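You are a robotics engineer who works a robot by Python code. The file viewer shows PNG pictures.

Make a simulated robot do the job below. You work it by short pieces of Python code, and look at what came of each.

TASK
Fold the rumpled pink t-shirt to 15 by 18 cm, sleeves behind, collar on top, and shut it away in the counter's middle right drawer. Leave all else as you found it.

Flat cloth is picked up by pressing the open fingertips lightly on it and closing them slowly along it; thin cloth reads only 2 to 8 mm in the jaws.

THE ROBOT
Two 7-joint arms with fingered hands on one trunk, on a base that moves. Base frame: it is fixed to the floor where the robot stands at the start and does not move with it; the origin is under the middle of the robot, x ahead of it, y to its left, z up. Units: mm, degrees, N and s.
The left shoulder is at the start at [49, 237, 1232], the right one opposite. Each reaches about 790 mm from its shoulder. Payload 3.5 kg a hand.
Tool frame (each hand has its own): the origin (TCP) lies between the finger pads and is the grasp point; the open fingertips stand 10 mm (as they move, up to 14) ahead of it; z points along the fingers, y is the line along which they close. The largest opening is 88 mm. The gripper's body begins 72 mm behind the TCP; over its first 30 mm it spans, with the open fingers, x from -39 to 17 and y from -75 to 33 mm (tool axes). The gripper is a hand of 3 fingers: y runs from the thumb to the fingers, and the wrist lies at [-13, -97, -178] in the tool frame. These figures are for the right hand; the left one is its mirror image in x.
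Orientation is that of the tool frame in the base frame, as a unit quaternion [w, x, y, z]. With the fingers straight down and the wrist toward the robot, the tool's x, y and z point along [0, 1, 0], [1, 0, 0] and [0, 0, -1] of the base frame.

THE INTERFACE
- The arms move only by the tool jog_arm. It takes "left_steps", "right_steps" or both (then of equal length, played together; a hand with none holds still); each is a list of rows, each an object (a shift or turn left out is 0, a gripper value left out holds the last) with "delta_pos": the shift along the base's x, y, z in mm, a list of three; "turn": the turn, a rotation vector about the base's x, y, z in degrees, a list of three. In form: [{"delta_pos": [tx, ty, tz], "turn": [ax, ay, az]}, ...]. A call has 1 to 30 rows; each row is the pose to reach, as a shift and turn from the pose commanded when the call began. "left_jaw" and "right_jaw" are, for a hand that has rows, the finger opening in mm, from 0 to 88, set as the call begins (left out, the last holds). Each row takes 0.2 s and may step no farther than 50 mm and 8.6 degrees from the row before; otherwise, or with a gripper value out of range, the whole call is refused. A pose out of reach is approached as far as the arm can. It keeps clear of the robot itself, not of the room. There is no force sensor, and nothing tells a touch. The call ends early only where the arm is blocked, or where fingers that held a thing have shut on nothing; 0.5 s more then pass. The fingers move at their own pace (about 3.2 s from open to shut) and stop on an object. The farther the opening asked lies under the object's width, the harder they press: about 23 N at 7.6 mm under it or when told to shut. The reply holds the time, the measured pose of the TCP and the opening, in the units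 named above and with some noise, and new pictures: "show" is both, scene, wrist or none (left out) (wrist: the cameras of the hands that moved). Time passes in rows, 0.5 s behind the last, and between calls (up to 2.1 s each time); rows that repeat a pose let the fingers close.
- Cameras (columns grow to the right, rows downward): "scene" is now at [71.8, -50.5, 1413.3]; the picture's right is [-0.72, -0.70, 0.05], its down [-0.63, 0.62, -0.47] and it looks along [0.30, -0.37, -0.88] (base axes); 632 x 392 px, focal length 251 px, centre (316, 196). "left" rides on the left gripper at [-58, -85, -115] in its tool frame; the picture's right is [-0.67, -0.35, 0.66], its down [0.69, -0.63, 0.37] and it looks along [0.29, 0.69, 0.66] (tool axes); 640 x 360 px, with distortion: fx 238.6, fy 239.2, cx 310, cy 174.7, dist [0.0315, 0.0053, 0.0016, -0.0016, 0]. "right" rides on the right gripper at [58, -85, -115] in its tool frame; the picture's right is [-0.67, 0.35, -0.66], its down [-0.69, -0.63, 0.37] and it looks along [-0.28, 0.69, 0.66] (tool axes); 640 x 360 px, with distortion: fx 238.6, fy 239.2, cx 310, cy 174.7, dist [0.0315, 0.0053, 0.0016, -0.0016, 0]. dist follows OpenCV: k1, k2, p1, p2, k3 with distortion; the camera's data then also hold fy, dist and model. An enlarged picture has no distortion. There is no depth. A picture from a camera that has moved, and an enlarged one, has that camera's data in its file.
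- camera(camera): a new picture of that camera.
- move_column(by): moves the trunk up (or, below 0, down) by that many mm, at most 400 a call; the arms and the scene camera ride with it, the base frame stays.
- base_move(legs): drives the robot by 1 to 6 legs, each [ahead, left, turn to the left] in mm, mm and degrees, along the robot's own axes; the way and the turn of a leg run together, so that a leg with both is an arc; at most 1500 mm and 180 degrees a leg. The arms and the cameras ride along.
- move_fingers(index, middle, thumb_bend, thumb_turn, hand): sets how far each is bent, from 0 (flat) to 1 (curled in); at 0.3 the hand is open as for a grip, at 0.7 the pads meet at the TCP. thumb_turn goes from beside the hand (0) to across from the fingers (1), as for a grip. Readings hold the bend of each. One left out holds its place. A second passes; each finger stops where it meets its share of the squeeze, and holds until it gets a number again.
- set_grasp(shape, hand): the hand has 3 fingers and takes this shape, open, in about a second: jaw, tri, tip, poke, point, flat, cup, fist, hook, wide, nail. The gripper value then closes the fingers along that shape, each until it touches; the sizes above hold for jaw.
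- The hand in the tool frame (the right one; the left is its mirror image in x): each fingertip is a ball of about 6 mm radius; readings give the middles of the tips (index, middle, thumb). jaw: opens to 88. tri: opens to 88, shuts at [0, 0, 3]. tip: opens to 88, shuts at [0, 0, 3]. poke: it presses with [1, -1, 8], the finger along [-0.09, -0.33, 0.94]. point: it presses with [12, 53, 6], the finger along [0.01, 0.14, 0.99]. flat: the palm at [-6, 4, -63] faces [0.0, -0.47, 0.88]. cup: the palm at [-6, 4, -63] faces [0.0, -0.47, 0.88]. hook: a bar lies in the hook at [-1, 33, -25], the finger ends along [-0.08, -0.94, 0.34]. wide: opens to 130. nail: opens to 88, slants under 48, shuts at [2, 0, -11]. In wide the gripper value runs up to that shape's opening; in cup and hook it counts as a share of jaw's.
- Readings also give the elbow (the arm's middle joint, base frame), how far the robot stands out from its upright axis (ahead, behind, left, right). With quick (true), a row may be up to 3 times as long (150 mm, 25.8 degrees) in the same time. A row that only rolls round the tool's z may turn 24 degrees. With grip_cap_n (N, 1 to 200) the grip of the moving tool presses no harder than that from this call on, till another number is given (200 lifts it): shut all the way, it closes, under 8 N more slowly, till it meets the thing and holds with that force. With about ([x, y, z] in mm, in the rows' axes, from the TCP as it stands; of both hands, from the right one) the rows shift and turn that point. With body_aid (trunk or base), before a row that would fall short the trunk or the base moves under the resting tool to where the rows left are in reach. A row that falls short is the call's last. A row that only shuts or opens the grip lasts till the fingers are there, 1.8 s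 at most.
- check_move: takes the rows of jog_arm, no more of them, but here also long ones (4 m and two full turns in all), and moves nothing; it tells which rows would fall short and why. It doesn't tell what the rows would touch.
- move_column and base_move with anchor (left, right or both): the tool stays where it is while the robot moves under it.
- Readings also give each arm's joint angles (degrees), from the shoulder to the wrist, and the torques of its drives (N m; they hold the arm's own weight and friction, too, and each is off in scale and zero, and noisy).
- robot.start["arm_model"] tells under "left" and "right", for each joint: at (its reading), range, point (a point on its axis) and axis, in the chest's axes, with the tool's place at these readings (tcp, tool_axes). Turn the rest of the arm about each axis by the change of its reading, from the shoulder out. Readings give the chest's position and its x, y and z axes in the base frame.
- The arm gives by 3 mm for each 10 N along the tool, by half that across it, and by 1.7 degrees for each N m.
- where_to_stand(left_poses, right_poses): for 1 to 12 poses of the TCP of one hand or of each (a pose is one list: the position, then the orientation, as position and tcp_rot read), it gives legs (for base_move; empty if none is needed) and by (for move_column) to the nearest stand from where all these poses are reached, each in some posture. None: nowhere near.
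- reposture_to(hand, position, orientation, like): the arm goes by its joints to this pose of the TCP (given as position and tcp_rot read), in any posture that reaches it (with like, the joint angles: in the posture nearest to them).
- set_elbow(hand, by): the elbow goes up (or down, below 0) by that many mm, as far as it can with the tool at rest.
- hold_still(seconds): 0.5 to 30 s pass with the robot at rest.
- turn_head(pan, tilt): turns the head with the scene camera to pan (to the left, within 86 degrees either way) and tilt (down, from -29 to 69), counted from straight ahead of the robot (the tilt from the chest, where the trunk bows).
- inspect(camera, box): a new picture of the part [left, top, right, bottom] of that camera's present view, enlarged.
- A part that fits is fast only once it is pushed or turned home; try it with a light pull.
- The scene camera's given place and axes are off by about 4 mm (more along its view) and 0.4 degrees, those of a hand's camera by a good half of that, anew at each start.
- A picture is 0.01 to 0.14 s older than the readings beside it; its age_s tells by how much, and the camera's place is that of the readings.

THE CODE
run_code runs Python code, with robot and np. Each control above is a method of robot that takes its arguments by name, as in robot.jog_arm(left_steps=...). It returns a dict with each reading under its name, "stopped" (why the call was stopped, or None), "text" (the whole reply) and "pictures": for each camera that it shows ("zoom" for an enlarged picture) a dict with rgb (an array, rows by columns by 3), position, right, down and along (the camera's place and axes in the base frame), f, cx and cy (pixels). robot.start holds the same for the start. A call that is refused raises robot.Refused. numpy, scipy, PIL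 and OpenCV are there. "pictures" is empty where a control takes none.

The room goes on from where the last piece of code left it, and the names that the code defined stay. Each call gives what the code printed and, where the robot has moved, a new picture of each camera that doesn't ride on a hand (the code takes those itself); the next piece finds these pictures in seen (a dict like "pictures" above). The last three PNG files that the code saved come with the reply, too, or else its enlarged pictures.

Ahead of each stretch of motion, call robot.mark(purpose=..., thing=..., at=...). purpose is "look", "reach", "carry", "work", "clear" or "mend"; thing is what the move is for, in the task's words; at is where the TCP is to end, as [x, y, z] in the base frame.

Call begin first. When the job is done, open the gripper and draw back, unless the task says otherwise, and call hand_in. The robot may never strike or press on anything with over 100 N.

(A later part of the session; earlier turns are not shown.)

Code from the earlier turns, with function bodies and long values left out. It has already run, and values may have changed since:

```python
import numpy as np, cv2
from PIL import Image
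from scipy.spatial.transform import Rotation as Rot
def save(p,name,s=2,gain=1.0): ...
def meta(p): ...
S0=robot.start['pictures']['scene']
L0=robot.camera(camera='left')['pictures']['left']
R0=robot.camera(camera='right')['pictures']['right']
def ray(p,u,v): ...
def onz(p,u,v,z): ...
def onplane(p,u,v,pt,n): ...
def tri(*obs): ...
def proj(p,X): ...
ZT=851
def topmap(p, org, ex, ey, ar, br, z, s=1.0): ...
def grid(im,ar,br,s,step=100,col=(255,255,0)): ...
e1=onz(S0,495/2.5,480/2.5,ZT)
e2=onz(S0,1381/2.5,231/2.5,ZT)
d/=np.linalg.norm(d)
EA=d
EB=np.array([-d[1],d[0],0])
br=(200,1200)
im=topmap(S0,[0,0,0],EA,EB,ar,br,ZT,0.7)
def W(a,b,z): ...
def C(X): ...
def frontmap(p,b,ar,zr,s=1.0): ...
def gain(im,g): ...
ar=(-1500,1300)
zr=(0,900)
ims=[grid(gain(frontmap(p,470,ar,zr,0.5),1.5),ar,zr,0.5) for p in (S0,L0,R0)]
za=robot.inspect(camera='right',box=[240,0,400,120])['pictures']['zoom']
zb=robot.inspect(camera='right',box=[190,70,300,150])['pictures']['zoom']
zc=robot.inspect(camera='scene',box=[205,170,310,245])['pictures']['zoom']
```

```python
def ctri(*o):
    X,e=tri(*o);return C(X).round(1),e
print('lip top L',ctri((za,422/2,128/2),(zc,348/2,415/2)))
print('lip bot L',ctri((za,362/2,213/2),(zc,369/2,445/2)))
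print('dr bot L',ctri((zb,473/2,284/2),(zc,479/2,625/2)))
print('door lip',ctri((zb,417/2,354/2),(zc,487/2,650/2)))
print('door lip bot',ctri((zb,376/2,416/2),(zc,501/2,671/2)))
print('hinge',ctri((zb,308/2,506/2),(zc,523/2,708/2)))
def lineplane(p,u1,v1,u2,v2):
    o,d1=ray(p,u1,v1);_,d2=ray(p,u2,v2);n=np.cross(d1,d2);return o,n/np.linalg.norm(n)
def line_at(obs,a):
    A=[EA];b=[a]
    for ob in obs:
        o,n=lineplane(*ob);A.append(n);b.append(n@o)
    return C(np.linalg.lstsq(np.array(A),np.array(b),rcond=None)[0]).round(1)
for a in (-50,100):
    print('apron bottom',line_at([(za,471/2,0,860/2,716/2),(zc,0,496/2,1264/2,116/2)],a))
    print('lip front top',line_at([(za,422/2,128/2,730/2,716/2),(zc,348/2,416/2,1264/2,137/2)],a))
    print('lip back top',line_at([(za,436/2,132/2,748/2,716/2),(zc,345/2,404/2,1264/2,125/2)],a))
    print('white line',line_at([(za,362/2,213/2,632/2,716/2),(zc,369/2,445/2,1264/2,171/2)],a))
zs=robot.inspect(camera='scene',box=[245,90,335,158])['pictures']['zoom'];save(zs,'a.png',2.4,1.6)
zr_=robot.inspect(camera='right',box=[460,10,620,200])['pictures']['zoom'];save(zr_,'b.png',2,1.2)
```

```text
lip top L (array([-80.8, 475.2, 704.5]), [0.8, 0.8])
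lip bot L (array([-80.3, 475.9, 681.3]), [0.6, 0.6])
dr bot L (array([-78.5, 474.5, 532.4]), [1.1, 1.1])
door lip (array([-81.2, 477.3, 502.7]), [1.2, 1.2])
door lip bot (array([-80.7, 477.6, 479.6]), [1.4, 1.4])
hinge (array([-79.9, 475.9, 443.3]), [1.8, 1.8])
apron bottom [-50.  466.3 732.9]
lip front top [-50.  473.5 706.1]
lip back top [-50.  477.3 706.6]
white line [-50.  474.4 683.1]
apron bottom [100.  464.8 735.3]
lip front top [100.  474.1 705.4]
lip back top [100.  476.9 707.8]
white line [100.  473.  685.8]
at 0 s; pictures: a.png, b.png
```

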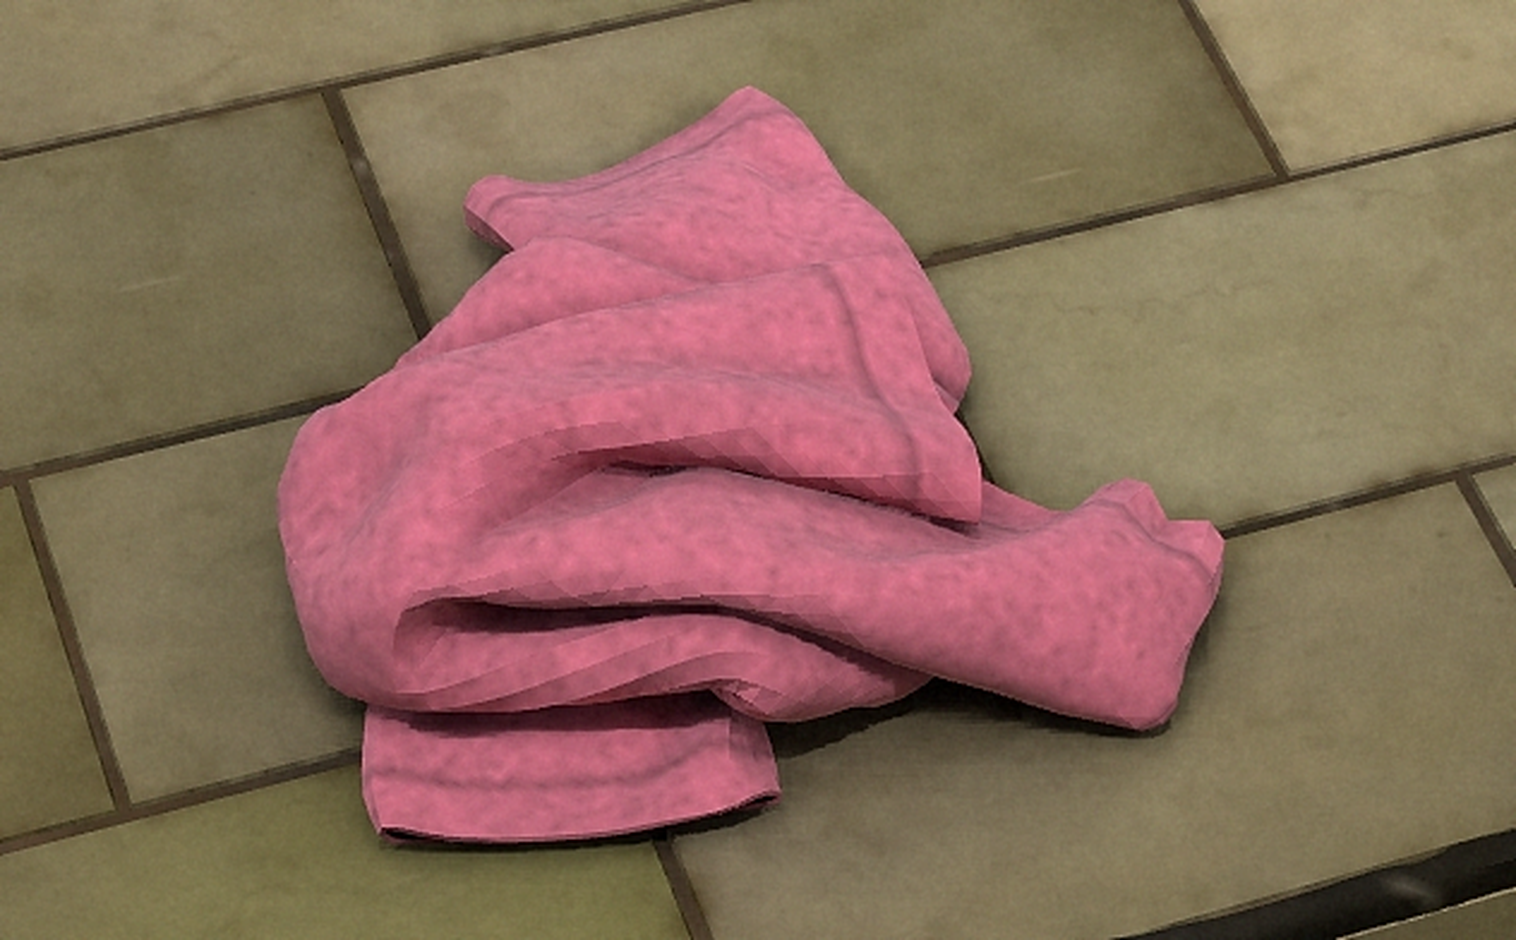

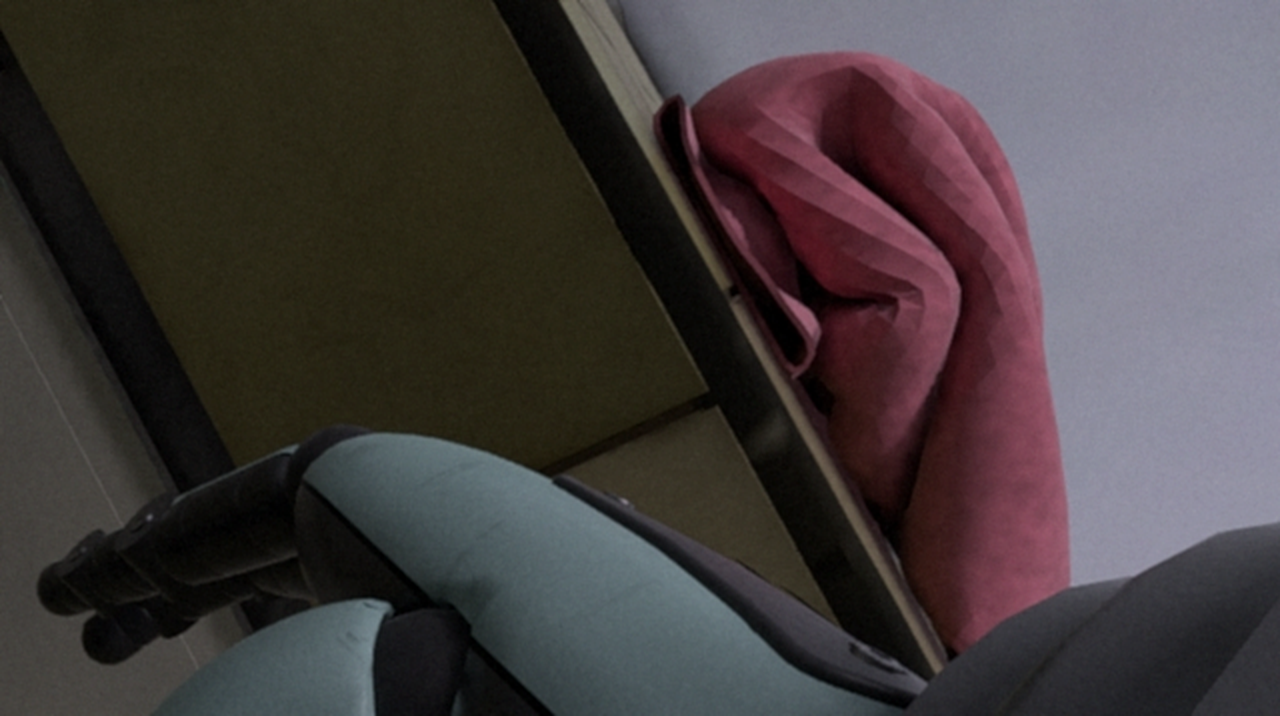

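```python
for z in (30,150,250):
    print(z,onz(R0,163/2,540/2,z).round(0),onz(R0,190/2,560/2,z).round(0),onz(R0,0,405/2,z).round(0),onz(R0,30/2,716/2,z).round(0))
for n,(u,v) in dict(nc1=(382,835),nc2=(778,795),fc1=(468,210),fc2=(750,88),hemc=(1222,535),hem2=(1150,728)).items():
    print(n,C(onz(zs,u/2.4,v/2.4,858)).round(0))
def Rq(q): return Rot.from_quat([q[1],q[2],q[3],q[0]])
def qR(R):
    q=R.as_quat();return [float(q[3]),float(q[0]),float(q[1]),float(q[2])]
RD=Rot.from_matrix(np.array([[0,1,0],[1,0,0],[0,0,-1]]).T)
for x in (300,400,500,600,650,700,750):
    for y in (-250,0,150):
        tgt=np.array([x,y,860.])
        r=robot.check_move(right_steps=[{'delta_pos':[0,0,200]},{'delta_pos':(tgt-np.array(robot.start['right_position'])).tolist()}])
        print(x,y,r['text'][:330].replace('\n',' | '))
```

```text
30 [ 224. -154.   30.] [ 220. -191.   30.] [256.  58.  30.] [  71. -197.   30.]
150 [ 212. -160.  150.] [ 209. -192.  150.] [240.  22. 150.] [  82. -197.  150.]
250 [ 203. -165.  250.] [ 201. -192.  250.] [227.  -9. 250.] [  91. -196.  250.]
nc1 [ 60. 539. 858.]
nc2 [137. 523. 858.]
fc1 [124. 702. 858.]
fc2 [195. 721. 858.]
hemc [248. 560. 858.]
hem2 [215. 516. 858.]
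300 -250 right hand would fall short: row 1, 2 (row 1: joint 4 at its end (1 is at the shoulder); short by 101.0 mm and 0.0 degrees; another posture of the arm reaches the last pose; with body_aid the robot looks for a place from which the rows are in reach) | right fingertips at the last pose, as now bent (base frame): [[348.0, -244.0, 86
300 0 right hand would fall short: row 1, 2 (row 1: joint 4 at its end (1 is at the shoulder); short by 101.0 mm and 0.0 degrees; another posture of the arm reaches the last pose; with body_aid the robot looks for a place from which the rows are in reach) | right fingertips at the last pose, as now bent (base frame): [[348.0, 6.0, 860.0
300 150 right hand would fall short: row 1, 2 (row 1: joint 4 at its end (1 is at the shoulder); short by 101.0 mm and 0.0 degrees; another posture of the arm reaches the last pose; with body_aid the robot looks for a place from which the rows are in reach) | right fingertips at the last pose, as now bent (base frame): [[348.0, 156.0, 860
400 -250 right hand would fall short: row 1, 2 (row 1: joint 4 at its end (1 is at the shoulder); short by 101.0 mm and 0.0 degrees; another posture of the arm reaches the last pose; with body_aid the robot looks for a place from which the rows are in reach) | right fingertips at the last pose, as now bent (base frame): [[448.0, -244.0, 86
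400 0 right hand would fall short: row 1, 2 (row 1: joint 4 at its end (1 is at the shoulder); short by 101.0 mm and 0.0 degrees; another posture of the arm reaches the last pose; with body_aid the robot looks for a place from which the rows are in reach) | right fingertips at the last pose, as now bent (base frame): [[448.0, 6.0, 860.0
400 150 right hand would fall short: row 1, 2 (row 1: joint 4 at its end (1 is at the shoulder); short by 101.0 mm and 0.0 degrees; the last pose is in reach with the trunk moved by 50.0 mm; with body_aid the robot looks for a place from which the rows are in reach) | right fingertips at the last pose, as now bent (base frame): [[448.0, 1
500 -250 right hand would fall short: row 1, 2 (row 1: joint 4 at its end (1 is at the shoulder); short by 101.0 mm and 0.0 degrees; another posture of the arm reaches the last pose; with body_aid the robot looks for a place from which the rows are in reach) | right fingertips at the last pose, as now bent (base frame): [[548.0, -244.0, 86
500 0 right hand would fall short: row 1, 2 (row 1: joint 4 at its end (1 is at the shoulder); short by 101.0 mm and 0.0 degrees; the last pose is in reach with the trunk moved by 100.0 mm; with body_aid the robot looks for a place from which the rows are in reach) | right fingertips at the last pose, as now bent (base frame): [[548.0, 
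500 150 right hand would fall short: row 1, 2 (row 1: joint 4 at its end (1 is at the shoulder); short by 101.0 mm and 0.0 degrees; another posture of the arm reaches the last pose; with body_aid the robot looks for a place from which the rows are in reach) | right fingertips at the last pose, as now bent (base frame): [[548.0, 156.0, 860
600 -250 right hand would fall short: row 1, 2 (row 1: joint 4 at its end (1 is at the shoulder); short by 101.0 mm and 0.0 degrees; another posture of the arm reaches the last pose; with body_aid the robot looks for a place from which the rows are in reach) | right fingertips at the last pose, as now bent (base frame): [[648.0, -244.0, 86
600 0 right hand would fall short: row 1, 2 (row 1: joint 4 at its end (1 is at the shoulder); short by 101.0 mm and 0.0 degrees; the last pose is in reach with the trunk moved by -50.0 mm; with body_aid the robot looks for a place from which the rows are in reach) | right fingertips at the last pose, as now bent (base frame): [[648.0, 
600 150 right hand would fall short: row 1, 2 (row 1: joint 4 at its end (1 is at the shoulder); short by 101.0 mm and 0.0 degrees; the last pose is in reach with the trunk moved by -150.0 mm; with body_aid the robot looks for a place from which the rows are in reach) | right fingertips at the last pose, as now bent (base frame): [[648.0,
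650 -250 right hand would fall short: row 1, 2 (row 1: joint 4 at its end (1 is at the shoulder); short by 101.0 mm and 0.0 degrees; another posture of the arm reaches the last pose; with body_aid the robot looks for a place from which the rows are in reach) | right fingertips at the last pose, as now bent (base frame): [[698.0, -244.0, 86
650 0 right hand would fall short: row 1, 2 (row 1: joint 4 at its end (1 is at the shoulder); short by 101.0 mm and 0.0 degrees; the last pose is in reach with the trunk moved by -100.0 mm; with body_aid the robot looks for a place from which the rows are in reach) | right fingertips at the last pose, as now bent (base frame): [[698.0,
650 150 right hand would fall short: row 1, 2 (row 1: joint 4 at its end (1 is at the shoulder); short by 101.0 mm and 0.0 degrees; the last pose is in reach with the trunk moved by -250.0 mm; with body_aid the robot looks for a place from which the rows are in reach) | right fingertips at the last pose, as now bent (base frame): [[698.0,
700 -250 right hand would fall short: row 1, 2 (row 1: joint 4 at its end (1 is at the shoulder); short by 101.0 mm and 0.0 degrees; another posture of the arm reaches the last pose; with body_aid the robot looks for a place from which the rows are in reach) | right fingertips at the last pose, as now bent (base frame): [[748.0, -244.0, 86
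700 0 right hand would fall short: row 1, 2 (row 1: joint 4 at its end (1 is at the shoulder); short by 101.0 mm and 0.0 degrees; the last pose is in reach with the trunk moved by -150.0 mm; with body_aid the robot looks for a place from which the rows are in reach) | right fingertips at the last pose, as now bent (base frame): [[748.0,
700 150 right hand would fall short: row 1, 2 (row 1: joint 4 at its end (1 is at the shoulder); short by 101.0 mm and 0.0 degrees; no clear posture reaches the last pose from here; it does with the base 100.0 mm ahead and 0.0 to the left and the trunk moved by -150.0; with body_aid the robot looks for a place from which the rows are in
750 -250 right hand would fall short: row 1, 2 (row 1: joint 4 at its end (1 is at the shoulder); short by 101.0 mm and 0.0 degrees; the last pose is in reach with the trunk moved by -150.0 mm; with body_aid the robot looks for a place from which the rows are in reach) | right fingertips at the last pose, as now bent (base frame): [[798.0,
750 0 right hand would fall short: row 1, 2 (row 1: joint 4 at its end (1 is at the shoulder); short by 101.0 mm and 0.0 degrees; the last pose is in reach with the trunk moved by -250.0 mm; with body_aid the robot looks for a place from which the rows are in reach) | right fingertips at the last pose, as now bent (base frame): [[798.0,
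750 150 right hand would fall short: row 1, 2 (row 1: joint 4 at its end (1 is at the shoulder); short by 101.0 mm and 0.0 degrees; no clear posture reaches the last pose from here; it does with the base 71.0 mm ahead and 71.0 to the left and the trunk moved by -300.0; with body_aid the robot looks for a place from which the rows are in
at 0 s; pictures: scene
```

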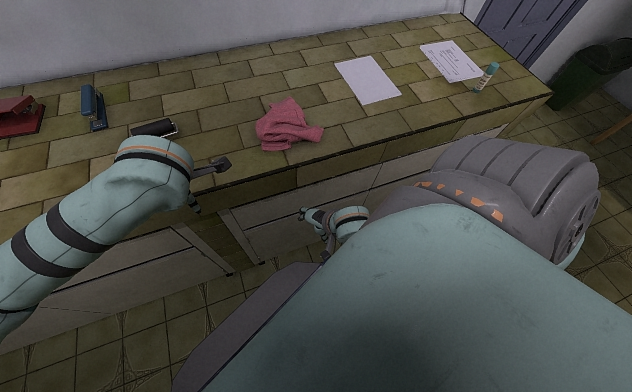

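```python
AM=robot.start['arm_model']
def fk(h,q,full=False):
    m=AM[h];R=np.eye(3);t=np.zeros(3);pts=[];axs=[]
    for i in range(7):
        ax=np.array(m['axis'][i]);ax=ax/np.linalg.norm(ax);p=np.array(m['point'][i])
        pts.append(R@p+t);axs.append(R@ax)
        Ri=Rot.from_rotvec(ax*np.radians(q[i]-m['at'][i])).as_matrix()
        t=t+R@(p-Ri@p);R=R@Ri
    P=R@np.array(m['tcp'])+t;RR=R@np.array(m['tool_axes']).T
    return (P,RR,np.array(pts),np.array(axs)) if full else (P,RR)
def ik(h,P,R,q0,chest,it=80,mid=0.0):
    cp,cR=chest;P=cR.T@(np.array(P)-cp);R=cR.T@R
    q=np.array(q0,float);rg=np.array(AM[h]['range'])
    for k in range(it):
        p,r,pts,axs=fk(h,q,True)
        e=np.r_[P-p,200*Rot.from_matrix(R@r.T).as_rotvec()]
        if np.linalg.norm(e)<0.3 and (mid==0 or k>25):break
        J=np.vstack([np.cross(axs,p-pts).T,200*axs.T])
        Ji=J.T@np.linalg.inv(J@J.T+100*np.eye(6))
        dq=Ji@e
        if mid and k<it-15:
            g=-((q-rg.mean(1))/(rg[:,1]-rg[:,0])*2)**5
            dq+=(np.eye(7)-np.linalg.pinv(J)@J)@g*mid
        dq=np.degrees(dq);dq*=min(1,15/max(1e-9,np.abs(dq).max()))
        q=np.clip(q+dq,rg[:,0]+2,rg[:,1]-2)
    return q,np.linalg.norm(e)
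def chest_of(r): return np.array(r['chest position']),np.array(r['chest axes']).T
ch=chest_of(robot.start)
P,R,pts,axs=fk('right',AM['right']['at'],True)
print(ch[0]+ch[1]@P, (pts@ch[1].T+ch[0]).round(0))
print(np.linalg.norm(np.diff(pts,axis=0),axis=1).round(0))
print('in tool',((pts-P)@R).round(0)[4:], (axs@R).round(2)[4:])
r=robot.check_move(right_steps=[{'delta_pos':[100,0,100]}]);print(r['text']);print(r.keys())
for x in (300,350,400,500,600,650,700):
    out=[]
    for y in (-350,-200,-100,0,100):
        q,e=ik('right',[x,y,860],RD.as_matrix(),AM['right']['at'],ch,mid=0.3)
        out.append('%4.0f'%e)
    print(x,out,q.round(0))
```

```text
[ 231.4541  -251.11022  743.2839 ] [[  30. -173. 1222.]
 [  20. -240. 1225.]
 [ -31. -278. 1160.]
 [-127. -361.  990.]
 [ -44. -335.  949.]
 [ 135. -264.  921.]
 [ 168. -264.  877.]]
[ 67.  90. 213.  96. 194.  55.]
in tool [[ -84. -276. -206.]
 [ -13.  -97. -178.]
 [ -13.  -64. -134.]] [[ 0.37  0.92  0.14]
 [-0.62  0.78  0.03]
 [-0.    0.6   0.8 ]]
every row is in reach
right fingertips at the last pose, as now bent (base frame): [[380.0, -246.0, 841.0], [381.0, -260.0, 840.0], [281.0, -251.0, 842.0]]
dict_keys(['stopped', 'text', 'every row is in reach', 'right fingertips at the last pose, as now bent (base frame)', 'pictures'])
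300 ['   0', '   0', '   0', '   0', '   0'] [   9.  -14.  -57.  102.    3. -116.   89.]
350 ['   0', '   0', '   0', '   0', '   0'] [  20.  -11.  -53.   97.   13. -116.   93.]
400 ['   0', '   0', '   0', '   0', '   0'] [  31.   -8.  -50.   89.   21. -112.   95.]
500 ['   0', '   0', '   0', '   0', '   0'] [ 50.  -5. -48.  68.  29. -96.  91.]
600 ['   0', '   0', '   0', '   0', '   0'] [ 80. -15. -75.  11.  60. -55.  74.]
650 ['   0', '   0', '   0', '   0', '  40'] [ 80. -16. -38.   4.  24. -49.  66.]
700 ['  14', '   0', '  11', '  37', '  81'] [ 81. -12. -36.   4.  20. -46.  65.]
at 0 s; pictures: scene
```

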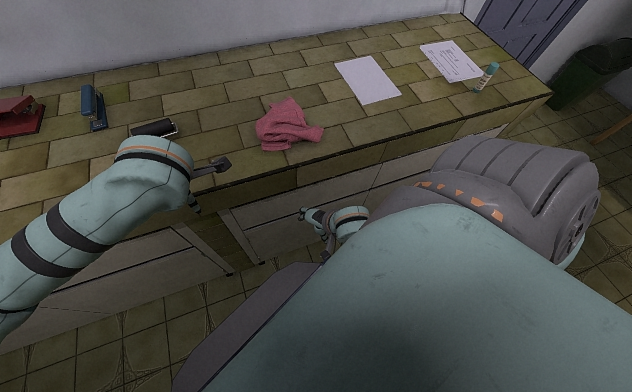

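```python
M=np.array([EA,EB,[0,0,1]]).T; RM=Rot.from_matrix(M)
R0c=Rot.from_matrix(np.array([[-1,0,0],[0,1,0],[0,0,-1]]).T)
def ori(yaw=0,tilt=0,roll=0):
    return Rot.from_euler('z',yaw,degrees=True)*Rot.from_euler('x',tilt,degrees=True)*Rot.from_euler('y',roll,degrees=True)*R0c
def unori(R):
    y,t,r=(R*R0c.inv()).as_euler('ZXY',degrees=True);return np.round([y,t,r],1)
CMD={};LAST=dict(robot.start)
def meas(h,r=None):
    r=r or LAST;return C(r[h+'_position']),RM.inv()*Rq(r[h+'_tcp_rot'])
def sync(hs=('left','right')):
    for h in hs: CMD[h]=meas(h)
def upd(r):
    for k,v in r.items():
        if k not in('pictures',): LAST[k]=v
    return r
def status(r=None):
    r=r or LAST
    if r.get('stopped'): print('STOPPED',r['stopped'])
    for h in('left','right'):
        p,R=meas(h,LAST)
        print(h,p.round(1),unori(R),'err',(p-CMD[h][0]).round(1),'grip',LAST[h+'_grip_width'],'q',np.round(LAST[h+'_joint angles']).astype(int).tolist(),'elbow',C(LAST[h+'_elbow']).round(0))
    x,y,hd=LAST['robot x, y, heading']
    print('t',LAST['time'],'base',C([x,y,0])[:2].round(0),round(hd+24.885,1),'chest',C(LAST['chest position']).round(0),'travel',LAST['trunk travel left (down, up)'])
sync()
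from scipy.interpolate import PchipInterpolator,CubicSpline
from scipy.spatial.transform import Slerp
def plan(way,step=40,astep=7,ease=True,n=None):
    """way: {hand:[(pos,Rot),...]} same count for both hands; smooth path through them"""
    hs=list(way);K=len(way[hs[0]])
    Ps={h:np.array([CMD[h][0]]+[np.array(w[0],float) for w in way[h]]) for h in hs}
    Rs={h:Rot.concatenate([CMD[h][1]]+[w[1] for w in way[h]]) for h in hs}
    steps=np.broadcast_to(step,(K,))
    seg=np.array([max(max(np.linalg.norm(Ps[h][k+1]-Ps[h][k])/steps[k],np.degrees((Rs[h][k+1]*Rs[h][k].inv()).magnitude())/astep) for h in hs) for k in range(K)])
    seg=np.maximum(seg,0.3);T=np.r_[0,np.cumsum(seg)]
    N=n or int(np.ceil(T[-1]+(1 if ease else 0)))
    while True:
        u=np.arange(1,N+1)/N
        if ease and N>2:
            e=min(1.0/N*1.2,0.3);v=1/(1-e)
            u=np.where(u<e,v*u*u/(2*e),np.where(u>1-e,1-v*(1-u)**2/(2*e),v*(u-e/2)))
        t=np.clip(u*T[-1],0,T[-1]);out={};ok=True
        for h in hs:
            P=PchipInterpolator(T,Ps[h])(t) if K>1 else Ps[h][0]+np.outer(t/T[-1],Ps[h][1]-Ps[h][0])
            R=Slerp(T,Rs[h])(t);out[h]=[(P[i],R[i]) for i in range(N)]
            pp=np.vstack([Ps[h][0],P]);rr=Rot.concatenate([Rs[h][0],R])
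            if np.linalg.norm(np.diff(pp,axis=0),axis=1).max()>49 or np.degrees((rr[1:]*rr[:-1].inv()).magnitude()).max()>8.4: ok=False
        if ok: return out
        N+=1
def rows(h,poses,base=None):
    p0,R0=base or CMD[h]
    return [{'delta_pos':(M@(p-p0)).round(2).tolist(),'turn':(M@np.degrees((R*R0.inv()).as_rotvec())).round(3).tolist()} for p,R in poses]
def check(pl,short=True):
    N=len(next(iter(pl.values())));idx=np.unique(np.linspace(0,N-1,min(N,30)).round().astype(int))
    r=robot.check_move(**{h+'_steps':rows(h,[pl[h][i] for i in idx]) for h in pl})
    t=[l for l in r['text'].split('\n') if 'fingertips at' not in l]
    print(N,'rows:',' | '.join(t));return 'every row is in reach' in r['text'] and 'short' not in r['text']
def run(pl,jaw={},show='none',**kw):
    N=len(next(iter(pl.values())));r=None
    for s in range(0,N,30):
        a={h+'_steps':rows(h,pl[h][s:s+30]) for h in pl}
        if s==0: a.update({h+'_jaw':float(v) for h,v in jaw.items()})
        r=upd(robot.jog_arm(show=show if s+30>=N else 'none',**a,**kw))
        for h in pl: CMD[h]=pl[h][s:s+30][-1]
        if r['stopped']:
            print('STOPPED:',r['stopped']);print(r['text'][:600]);sync(list(pl));break
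    return r
def mark(purpose,thing,c): robot.mark(purpose=purpose,thing=thing,at=W(*c).round(0).tolist())
YAW0=24.885
pl=plan({'left':[(C([405,80,990]),ori(YAW0)),(C([410,220,1000]),ori(YAW0))],
         'right':[(C([320,-250,880]),ori(YAW0)),(C([430,-250,1000]),ori(YAW0))]})
ok=check(pl)
print([p.round(0).tolist() for p,_ in pl['right']])
```

```text
10 rows: every row is in reach
[[127.0, 323.0, 756.0], [119.0, 339.0, 788.0], [111.0, 357.0, 819.0], [102.0, 376.0, 850.0], [92.0, 395.0, 880.0], [82.0, 416.0, 908.0], [72.0, 438.0, 936.0], [62.0, 461.0, 964.0], [51.0, 485.0, 989.0], [46.0, 495.0, 1000.0]]
at 0 s; pictures: scene
```

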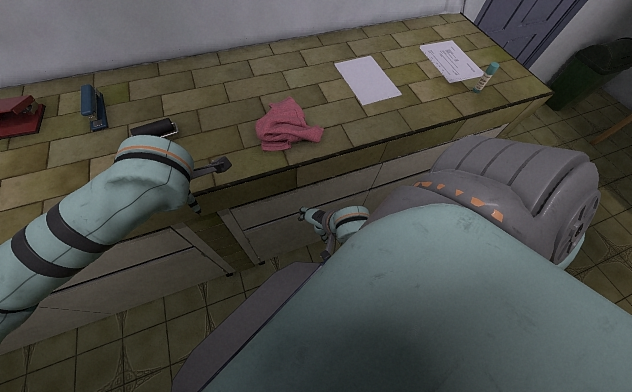

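```python
mark('reach','pink t-shirt',[380,580,1000])
run(pl)
r=upd(robot.base_move(legs=[[121,-164,-24.8]]));sync();status(r)
r=upd(robot.turn_head(pan=0,tilt=52));S=r['pictures']['scene'];print(meta(S));print(C(S['position']))
save(S,'a.png',2,1.3)
```

```text
left [ -92.9  560.6 1001.3] [ 0.4 -0.1 -0.1] err [0. 0. 0.] grip 87.8 q [39, 66, -37, 137, 75, -105, 101] elbow [-360.  337. 1135.]
right [ 376.9  584.1 1001.3] [ 0.5 -0.2  0.1] err [0. 0. 0.] grip 87.8 q [22, 22, 1, 131, 74, -141, 73] elbow [470. 314. 964.]
t 5.4 base [132. 154.] 0.4 chest [ 131.  146. 1223.] travel [-298.0, 156.0]
{'position': array([ 176.9, -224.1, 1419.6]), 'right': array([-4.131e-01, -9.107e-01,  3.000e-04]), 'down': array([-0.7545,  0.342 , -0.5602]), 'along': array([ 0.51  , -0.2316, -0.8284]), 'f': 251.3, 'cx': 316.0, 'cy': 196.0, 'age_s': 0.018}
[ 128.85293561  254.77704171 1419.6       ]
at 7 s; pictures: scene, a.png
```

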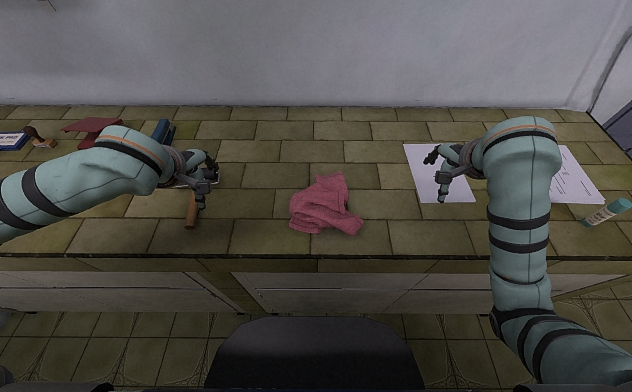

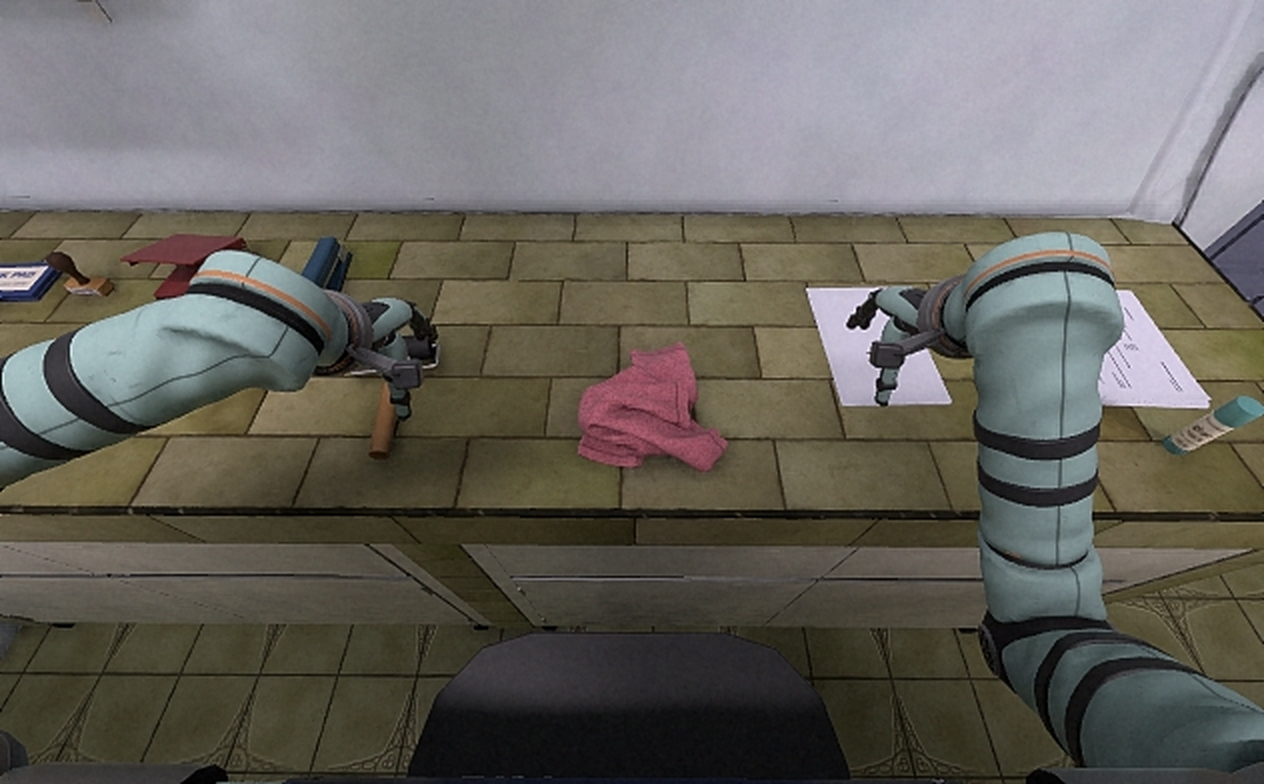

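```python
def zoom(cam,cpt,half,p=None):
    """enlarged picture round a counter-frame point; half = half width in px"""
    p=p or robot.camera(camera=cam)['pictures'][cam]
    u,v=proj(p,W(*cpt))[0];H,Wd=p['rgb'].shape[:2];hh=half*H/Wd
    u=np.clip(u,half,Wd-half);v=np.clip(v,hh,H-hh)
    return robot.inspect(camera=cam,box=[int(u-half),int(np.ceil(v-hh)),int(u+half),int(v+hh)])['pictures']['zoom']
Zs=zoom('scene',(150,620,860),62);save(Zs,'a.png',2.2,1.5)
Zl=zoom('left',(150,620,860),130);save(Zl,'b.png',2,1.4)
Zr=zoom('right',(150,620,860),130);save(Zr,'c.png',2,1.4)
```

```text
at 7 s; pictures: a.png, b.png, c.png
```

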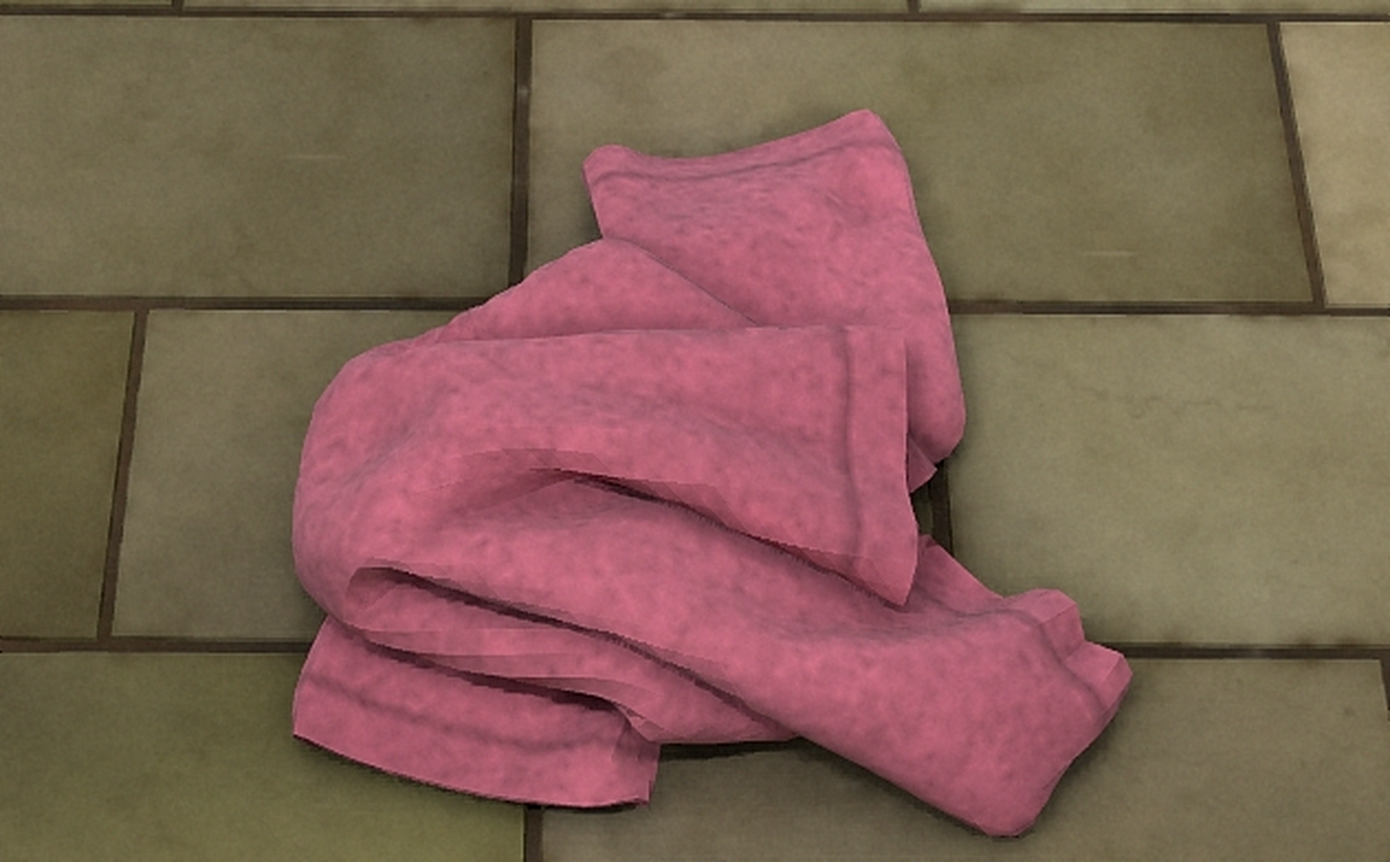

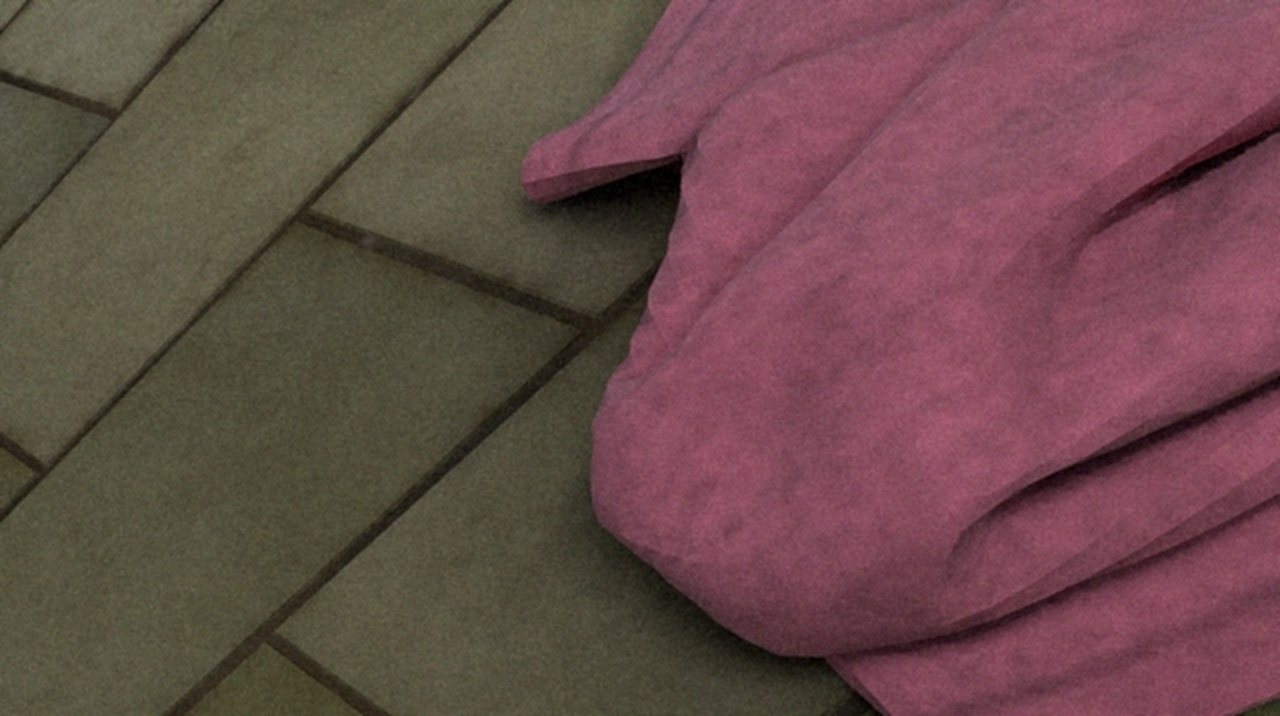

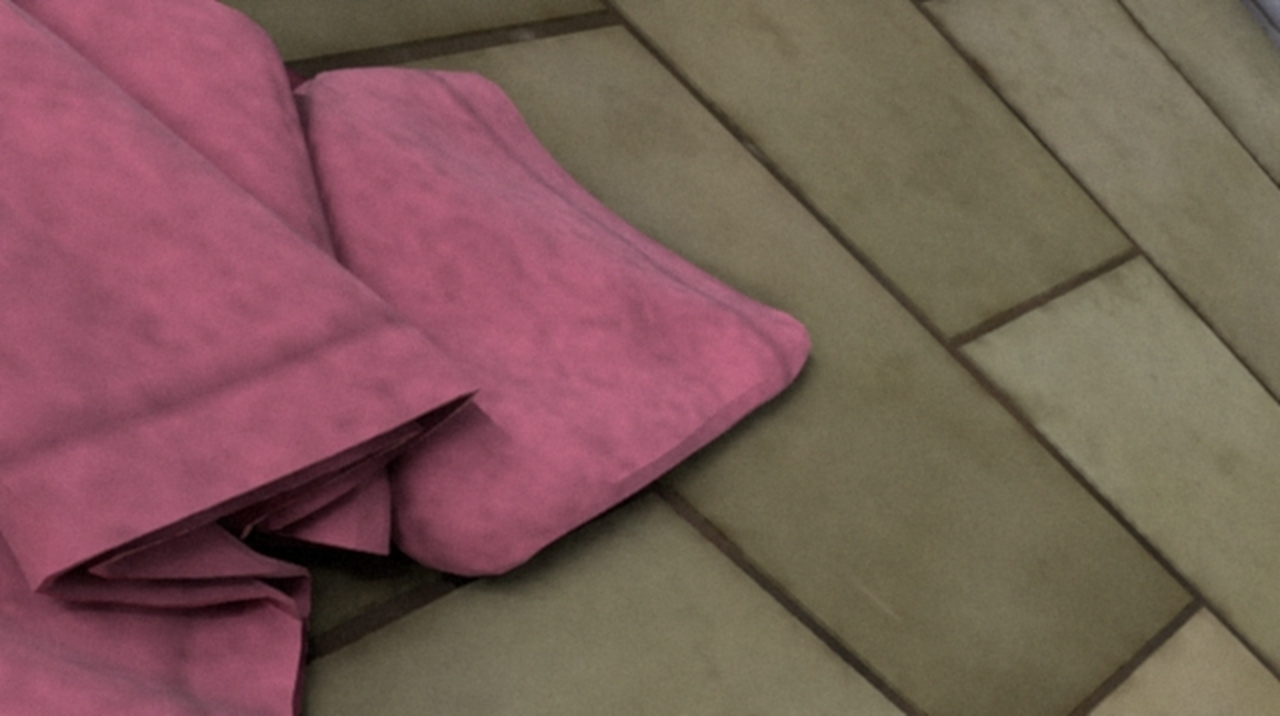

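```python
def cz(p,u,v,z,s=1): return C(onz(p,(u+.5)/s-.5,(v+.5)/s-.5,z)).round(1)
def T(*o): return ctri(*[(p,(u+.5)/s-.5,(v+.5)/s-.5) for p,u,v,s in o])
print('T1',T((Zs,517,303,2.2),(Zl,590,328,2)))
print('T2',T((Zs,524,16,2.2),(Zl,302,213,2),(Zr,612,15,2)),T((Zl,302,213,2),(Zr,612,15,2)))
print('T3',T((Zs,913,15,2.2),(Zr,950,345,2)))
print('T4',T((Zs,1274,18,2.2),(Zr,1200,602,2)))
print('T5',T((Zs,141,304,2.2),(Zl,268,637,2)))
print('far cuff L',T((Zs,592,152,2.2),(Zl,527,160,2),(Zr,490,78,2)))
print('far cuff R',T((Zs,868,112,2.2),(Zr,807,330,2)))
print('hem corner',T((Zs,905,332,2.2),(Zr,478,391,2)))
print('hem fold',T((Zs,905,603,2.2),(Zr,38,592,2)))
print('near cuff L',T((Zs,295,735,2.2),(zs,382,832,2.4)))
print('near cuff R',T((Zs,648,800,2.2),(zs,778,793,2.4)))
print('hem corner2',T((Zs,1124,657,2.2),(zs,1212,522,2.4)))
print('hem corner3',T((Zs,1060,592,2.2),(zs,1140,482,2.4)))
ar=(0,320);br=(470,780)
Image.fromarray(grid(gain(topmap(Zs,[0,0,0],EA,EB,ar,br,862,3.5),1.5),ar,br,3.5,20)).save('a.png')
```

```text
T1 (array([106. , 668.9, 846. ]), [0.9, 0.9])
T2 (array([106.3, 763.6, 847. ]), [1.2, 1.2, 0.5]) (array([106.8, 764.1, 847.3]), [0.7, 0.7])
T3 (array([211.3, 768.9, 843.4]), [1.6, 1.6])
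T4 (array([308.8, 767.1, 845. ]), [1.5, 1.5])
T5 (array([ 12. , 665.7, 846.8]), [0.3, 0.3])
far cuff L (array([126.8, 707. , 860.8]), [3.0, 1.4, 2.1])
far cuff R (array([196.4, 728.4, 851. ]), [1.5, 1.5])
hem corner (array([198.2, 636.1, 881.2]), [1.0, 1.0])
hem fold (array([195.9, 569.8, 868.1]), [0.1, 0.1])
near cuff L (array([ 59.9, 541.5, 856.2]), [0.1, 0.1])
near cuff R (array([138.3, 527.8, 853.3]), [0.1, 0.1])
hem corner2 (array([244.4, 557.9, 865.3]), [0.0, 0.0])
hem corner3 (array([232.3, 572.5, 867.2]), [1.3, 1.3])
at 7 s; pictures: a.png
```

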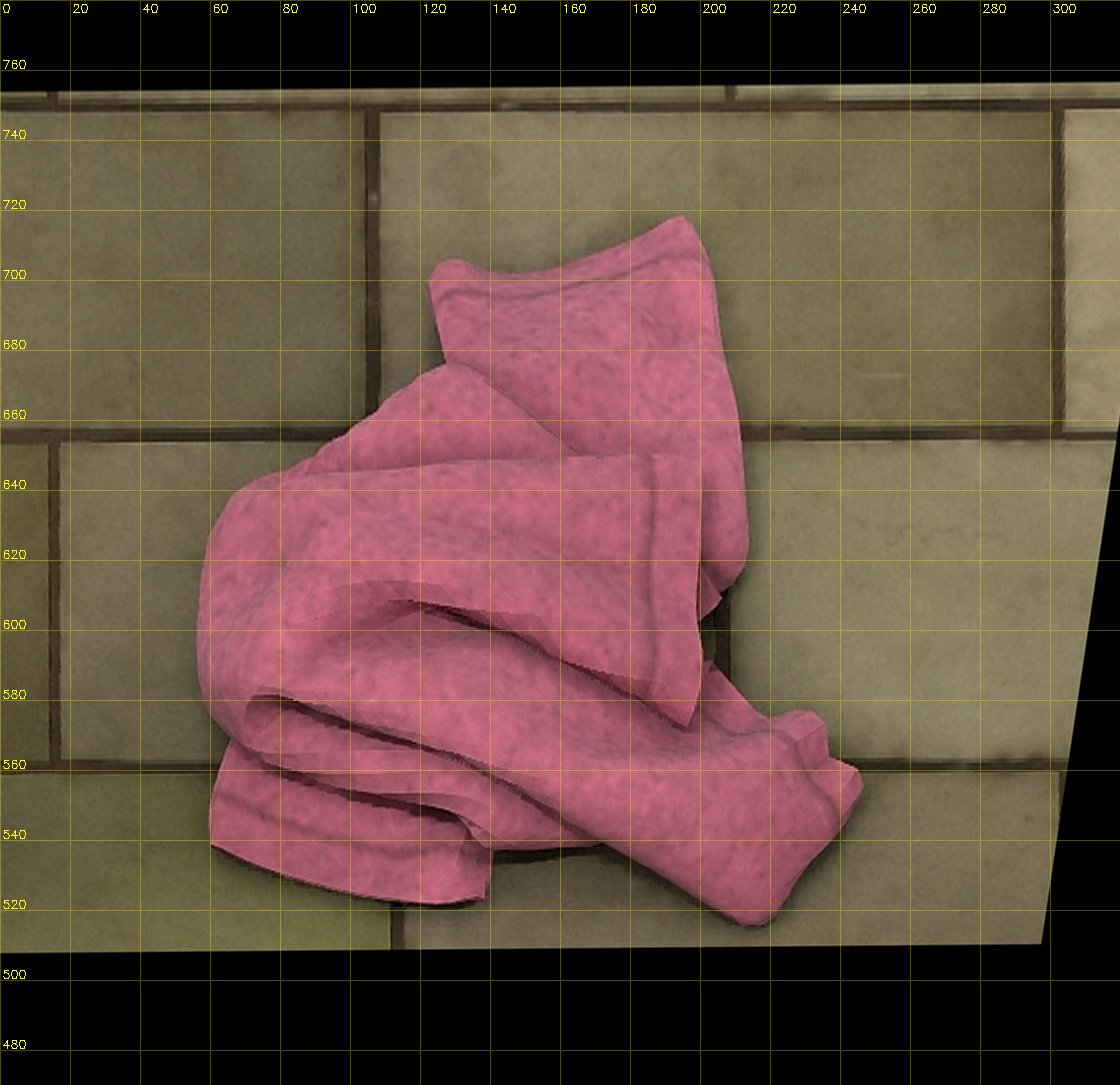

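```python
ZC=847.0
def chestC():
    cp,cR=chest_of(LAST);return C(cp),M.T@cR
def sim(pl,every=3,q0=None,chest=None):
    ch=chest or chestC();res={}
    for h in pl:
        q=np.array((q0 or {}).get(h,LAST[h+'_joint angles']),float)
        for i,(p,R) in enumerate(pl[h]):
            q,e=ik(h,p,R.as_matrix(),q,ch,it=32,mid=0.03)
            if i%every==0 or i==len(pl[h])-1:
                _,_,pts,_=fk(h,q,True);pts=pts@ch[1].T+ch[0]
                print(h,i,p.round(0),unori(R).round(0),'e%.0f'%e,q.round(0).astype(int).tolist(),'elb',pts[3].round(0),'wr',pts[5].round(0))
        res[h]=q
    return res
way={'left':[((60,520,930),ori(55)),((118,535,875),ori(80)),((118,539,861),ori(80)),((90,555,980),ori(60,10)),((0,590,1200),ori(0,35))],
     'right':[((230,690,930),ori(65)),((181,702,880),ori(95)),((181,702,861),ori(95)),((220,680,980),ori(70,10)),((260,590,1200),ori(0,35))]}
pl=plan(way);check(pl);sim(pl,4)
```

```text
30 rows: left hand would fall short: row 7, 8, 9, 10, 11, 12, 13, 14, 15, 16, 17, 18, 19, 20, 21, 22, 23, 24, 25, 26, 27, 28 (row 7: the arm would meet the robot's body; short by 13.0 mm and 4.0 degrees; another posture of the arm reaches the last pose; with body_aid the robot looks for a place from which the rows are in reach)
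left 0 [-85. 557. 999.] [ 3. -0. -0.] e0 [41, 64, -41, 137, 75, -109, 107] elb [-354.  348. 1132.] wr [ -93.  459. 1177.]
left 4 [-16. 530. 974.] [26. -0. -0.] e5 [70, 51, -77, 135, 93, -136, 170] elb [-272.  450. 1177.] wr [  14.  438. 1152.]
left 8 [ 46. 520. 939.] [49. -0. -0.] e14 [148, -12, -145, 117, 118, -30, 170] elb [ 112.  361. 1391.] wr [ 117.  442. 1116.]
left 12 [109. 528. 897.] [72.  0.  0.] e0 [135, -16, -143, 91, 153, -56, 170] elb [ 113.  395. 1333.] wr [ 198.  487. 1075.]
left 16 [105. 549. 918.] [69.  6. -0.] e0 [136, -16, -143, 89, 152, -63, 170] elb [ 115.  391. 1338.] wr [ 206.  495. 1086.]
left 20 [  72.  563. 1037.] [48. 15. -2.] e0 [155, -4, -138, 111, 127, -58, 170] elb [  89.  344. 1437.] wr [ 162.  455. 1183.]
left 24 [  39.  577. 1126.] [26. 25. -4.] e32 [165, 11, -141, 130, 90, -57, 170] elb [  30.  309. 1504.] wr [  89.  421. 1246.]
left 28 [   4.  589. 1194.] [ 3. 34. -1.] e18 [131, 63, -110, 142, 70, -101, 154] elb [-250.  391. 1433.] wr [-1.000e+00  4.200e+02  1.292e+03]
left 29 [  -0.  590. 1200.] [ 0. 35. -0.] e25 [126, 67, -106, 142, 67, -100, 148] elb [-271.  389. 1417.] wr [ -12.  424. 1296.]
right 0 [369. 591. 999.] [ 3. -0.  0.] e0 [22, 25, -2, 129, 73, -135, 71] elb [486. 319. 974.] wr [ 388.  496. 1177.]
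right 4 [301. 649. 973.] [31. -0.  0.] e0 [32, 29, -13, 110, 74, -107, 39] elb [ 491.  363. 1003.] wr [ 362.  573. 1151.]
right 8 [243. 685. 939.] [58. -0.  0.] e0 [41, 26, -20, 89, 83, -95, 4] elb [ 460.  405. 1025.] wr [ 332.  645. 1117.]
right 12 [188. 701. 902.] [86.  0.  0.] e0 [52, 18, -24, 62, 96, -96, -29] elb [ 404.  446. 1053.] wr [ 286.  706. 1079.]
right 16 [201. 692. 918.] [81.  6. -0.] e0 [47, 22, -22, 73, 97, -92, -25] elb [ 433.  428. 1038.] wr [ 315.  685. 1086.]
right 20 [ 233.  664. 1037.] [56. 15. -3.] e0 [40, 35, -18, 108, 85, -86, 13] elb [ 505.  394. 1040.] wr [ 351.  589. 1184.]
right 24 [ 252.  632. 1126.] [30. 25. -4.] e0 [41, 40, -17, 131, 66, -98, 57] elb [ 529.  394. 1060.] wr [ 334.  492. 1247.]
right 28 [ 260.  594. 1194.] [ 3. 34. -1.] e12 [55, 39, -26, 142, 72, -145, 112] elb [ 501.  444. 1106.] wr [ 279.  425. 1287.]
right 29 [ 260.  590. 1200.] [-0. 35.  0.] e16 [58, 39, -29, 142, 78, -153, 122] elb [ 498.  451. 1116.] wr [ 271.  422. 1291.]
at 7 s; pictures: scene
```

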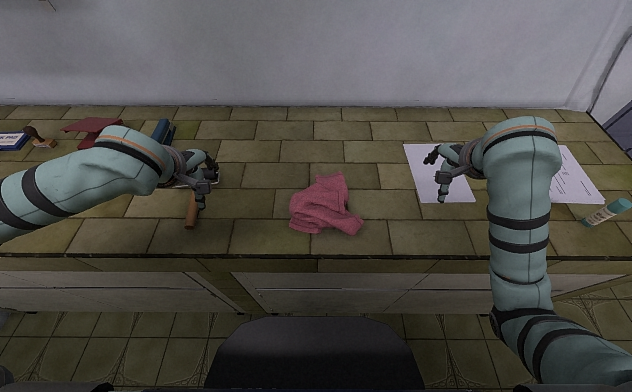

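```python
Zc=zoom('right',(200,605,858),54);save(Zc,'a.png',2,1.9)
Zd=zoom('right',(190,560,858),100);save(Zd,'b.png',2,1.7)
Ze=zoom('left',(110,545,858),120);save(Ze,'c.png',2,1.7)
```

```text
at 7 s; pictures: a.png, b.png, c.png
```

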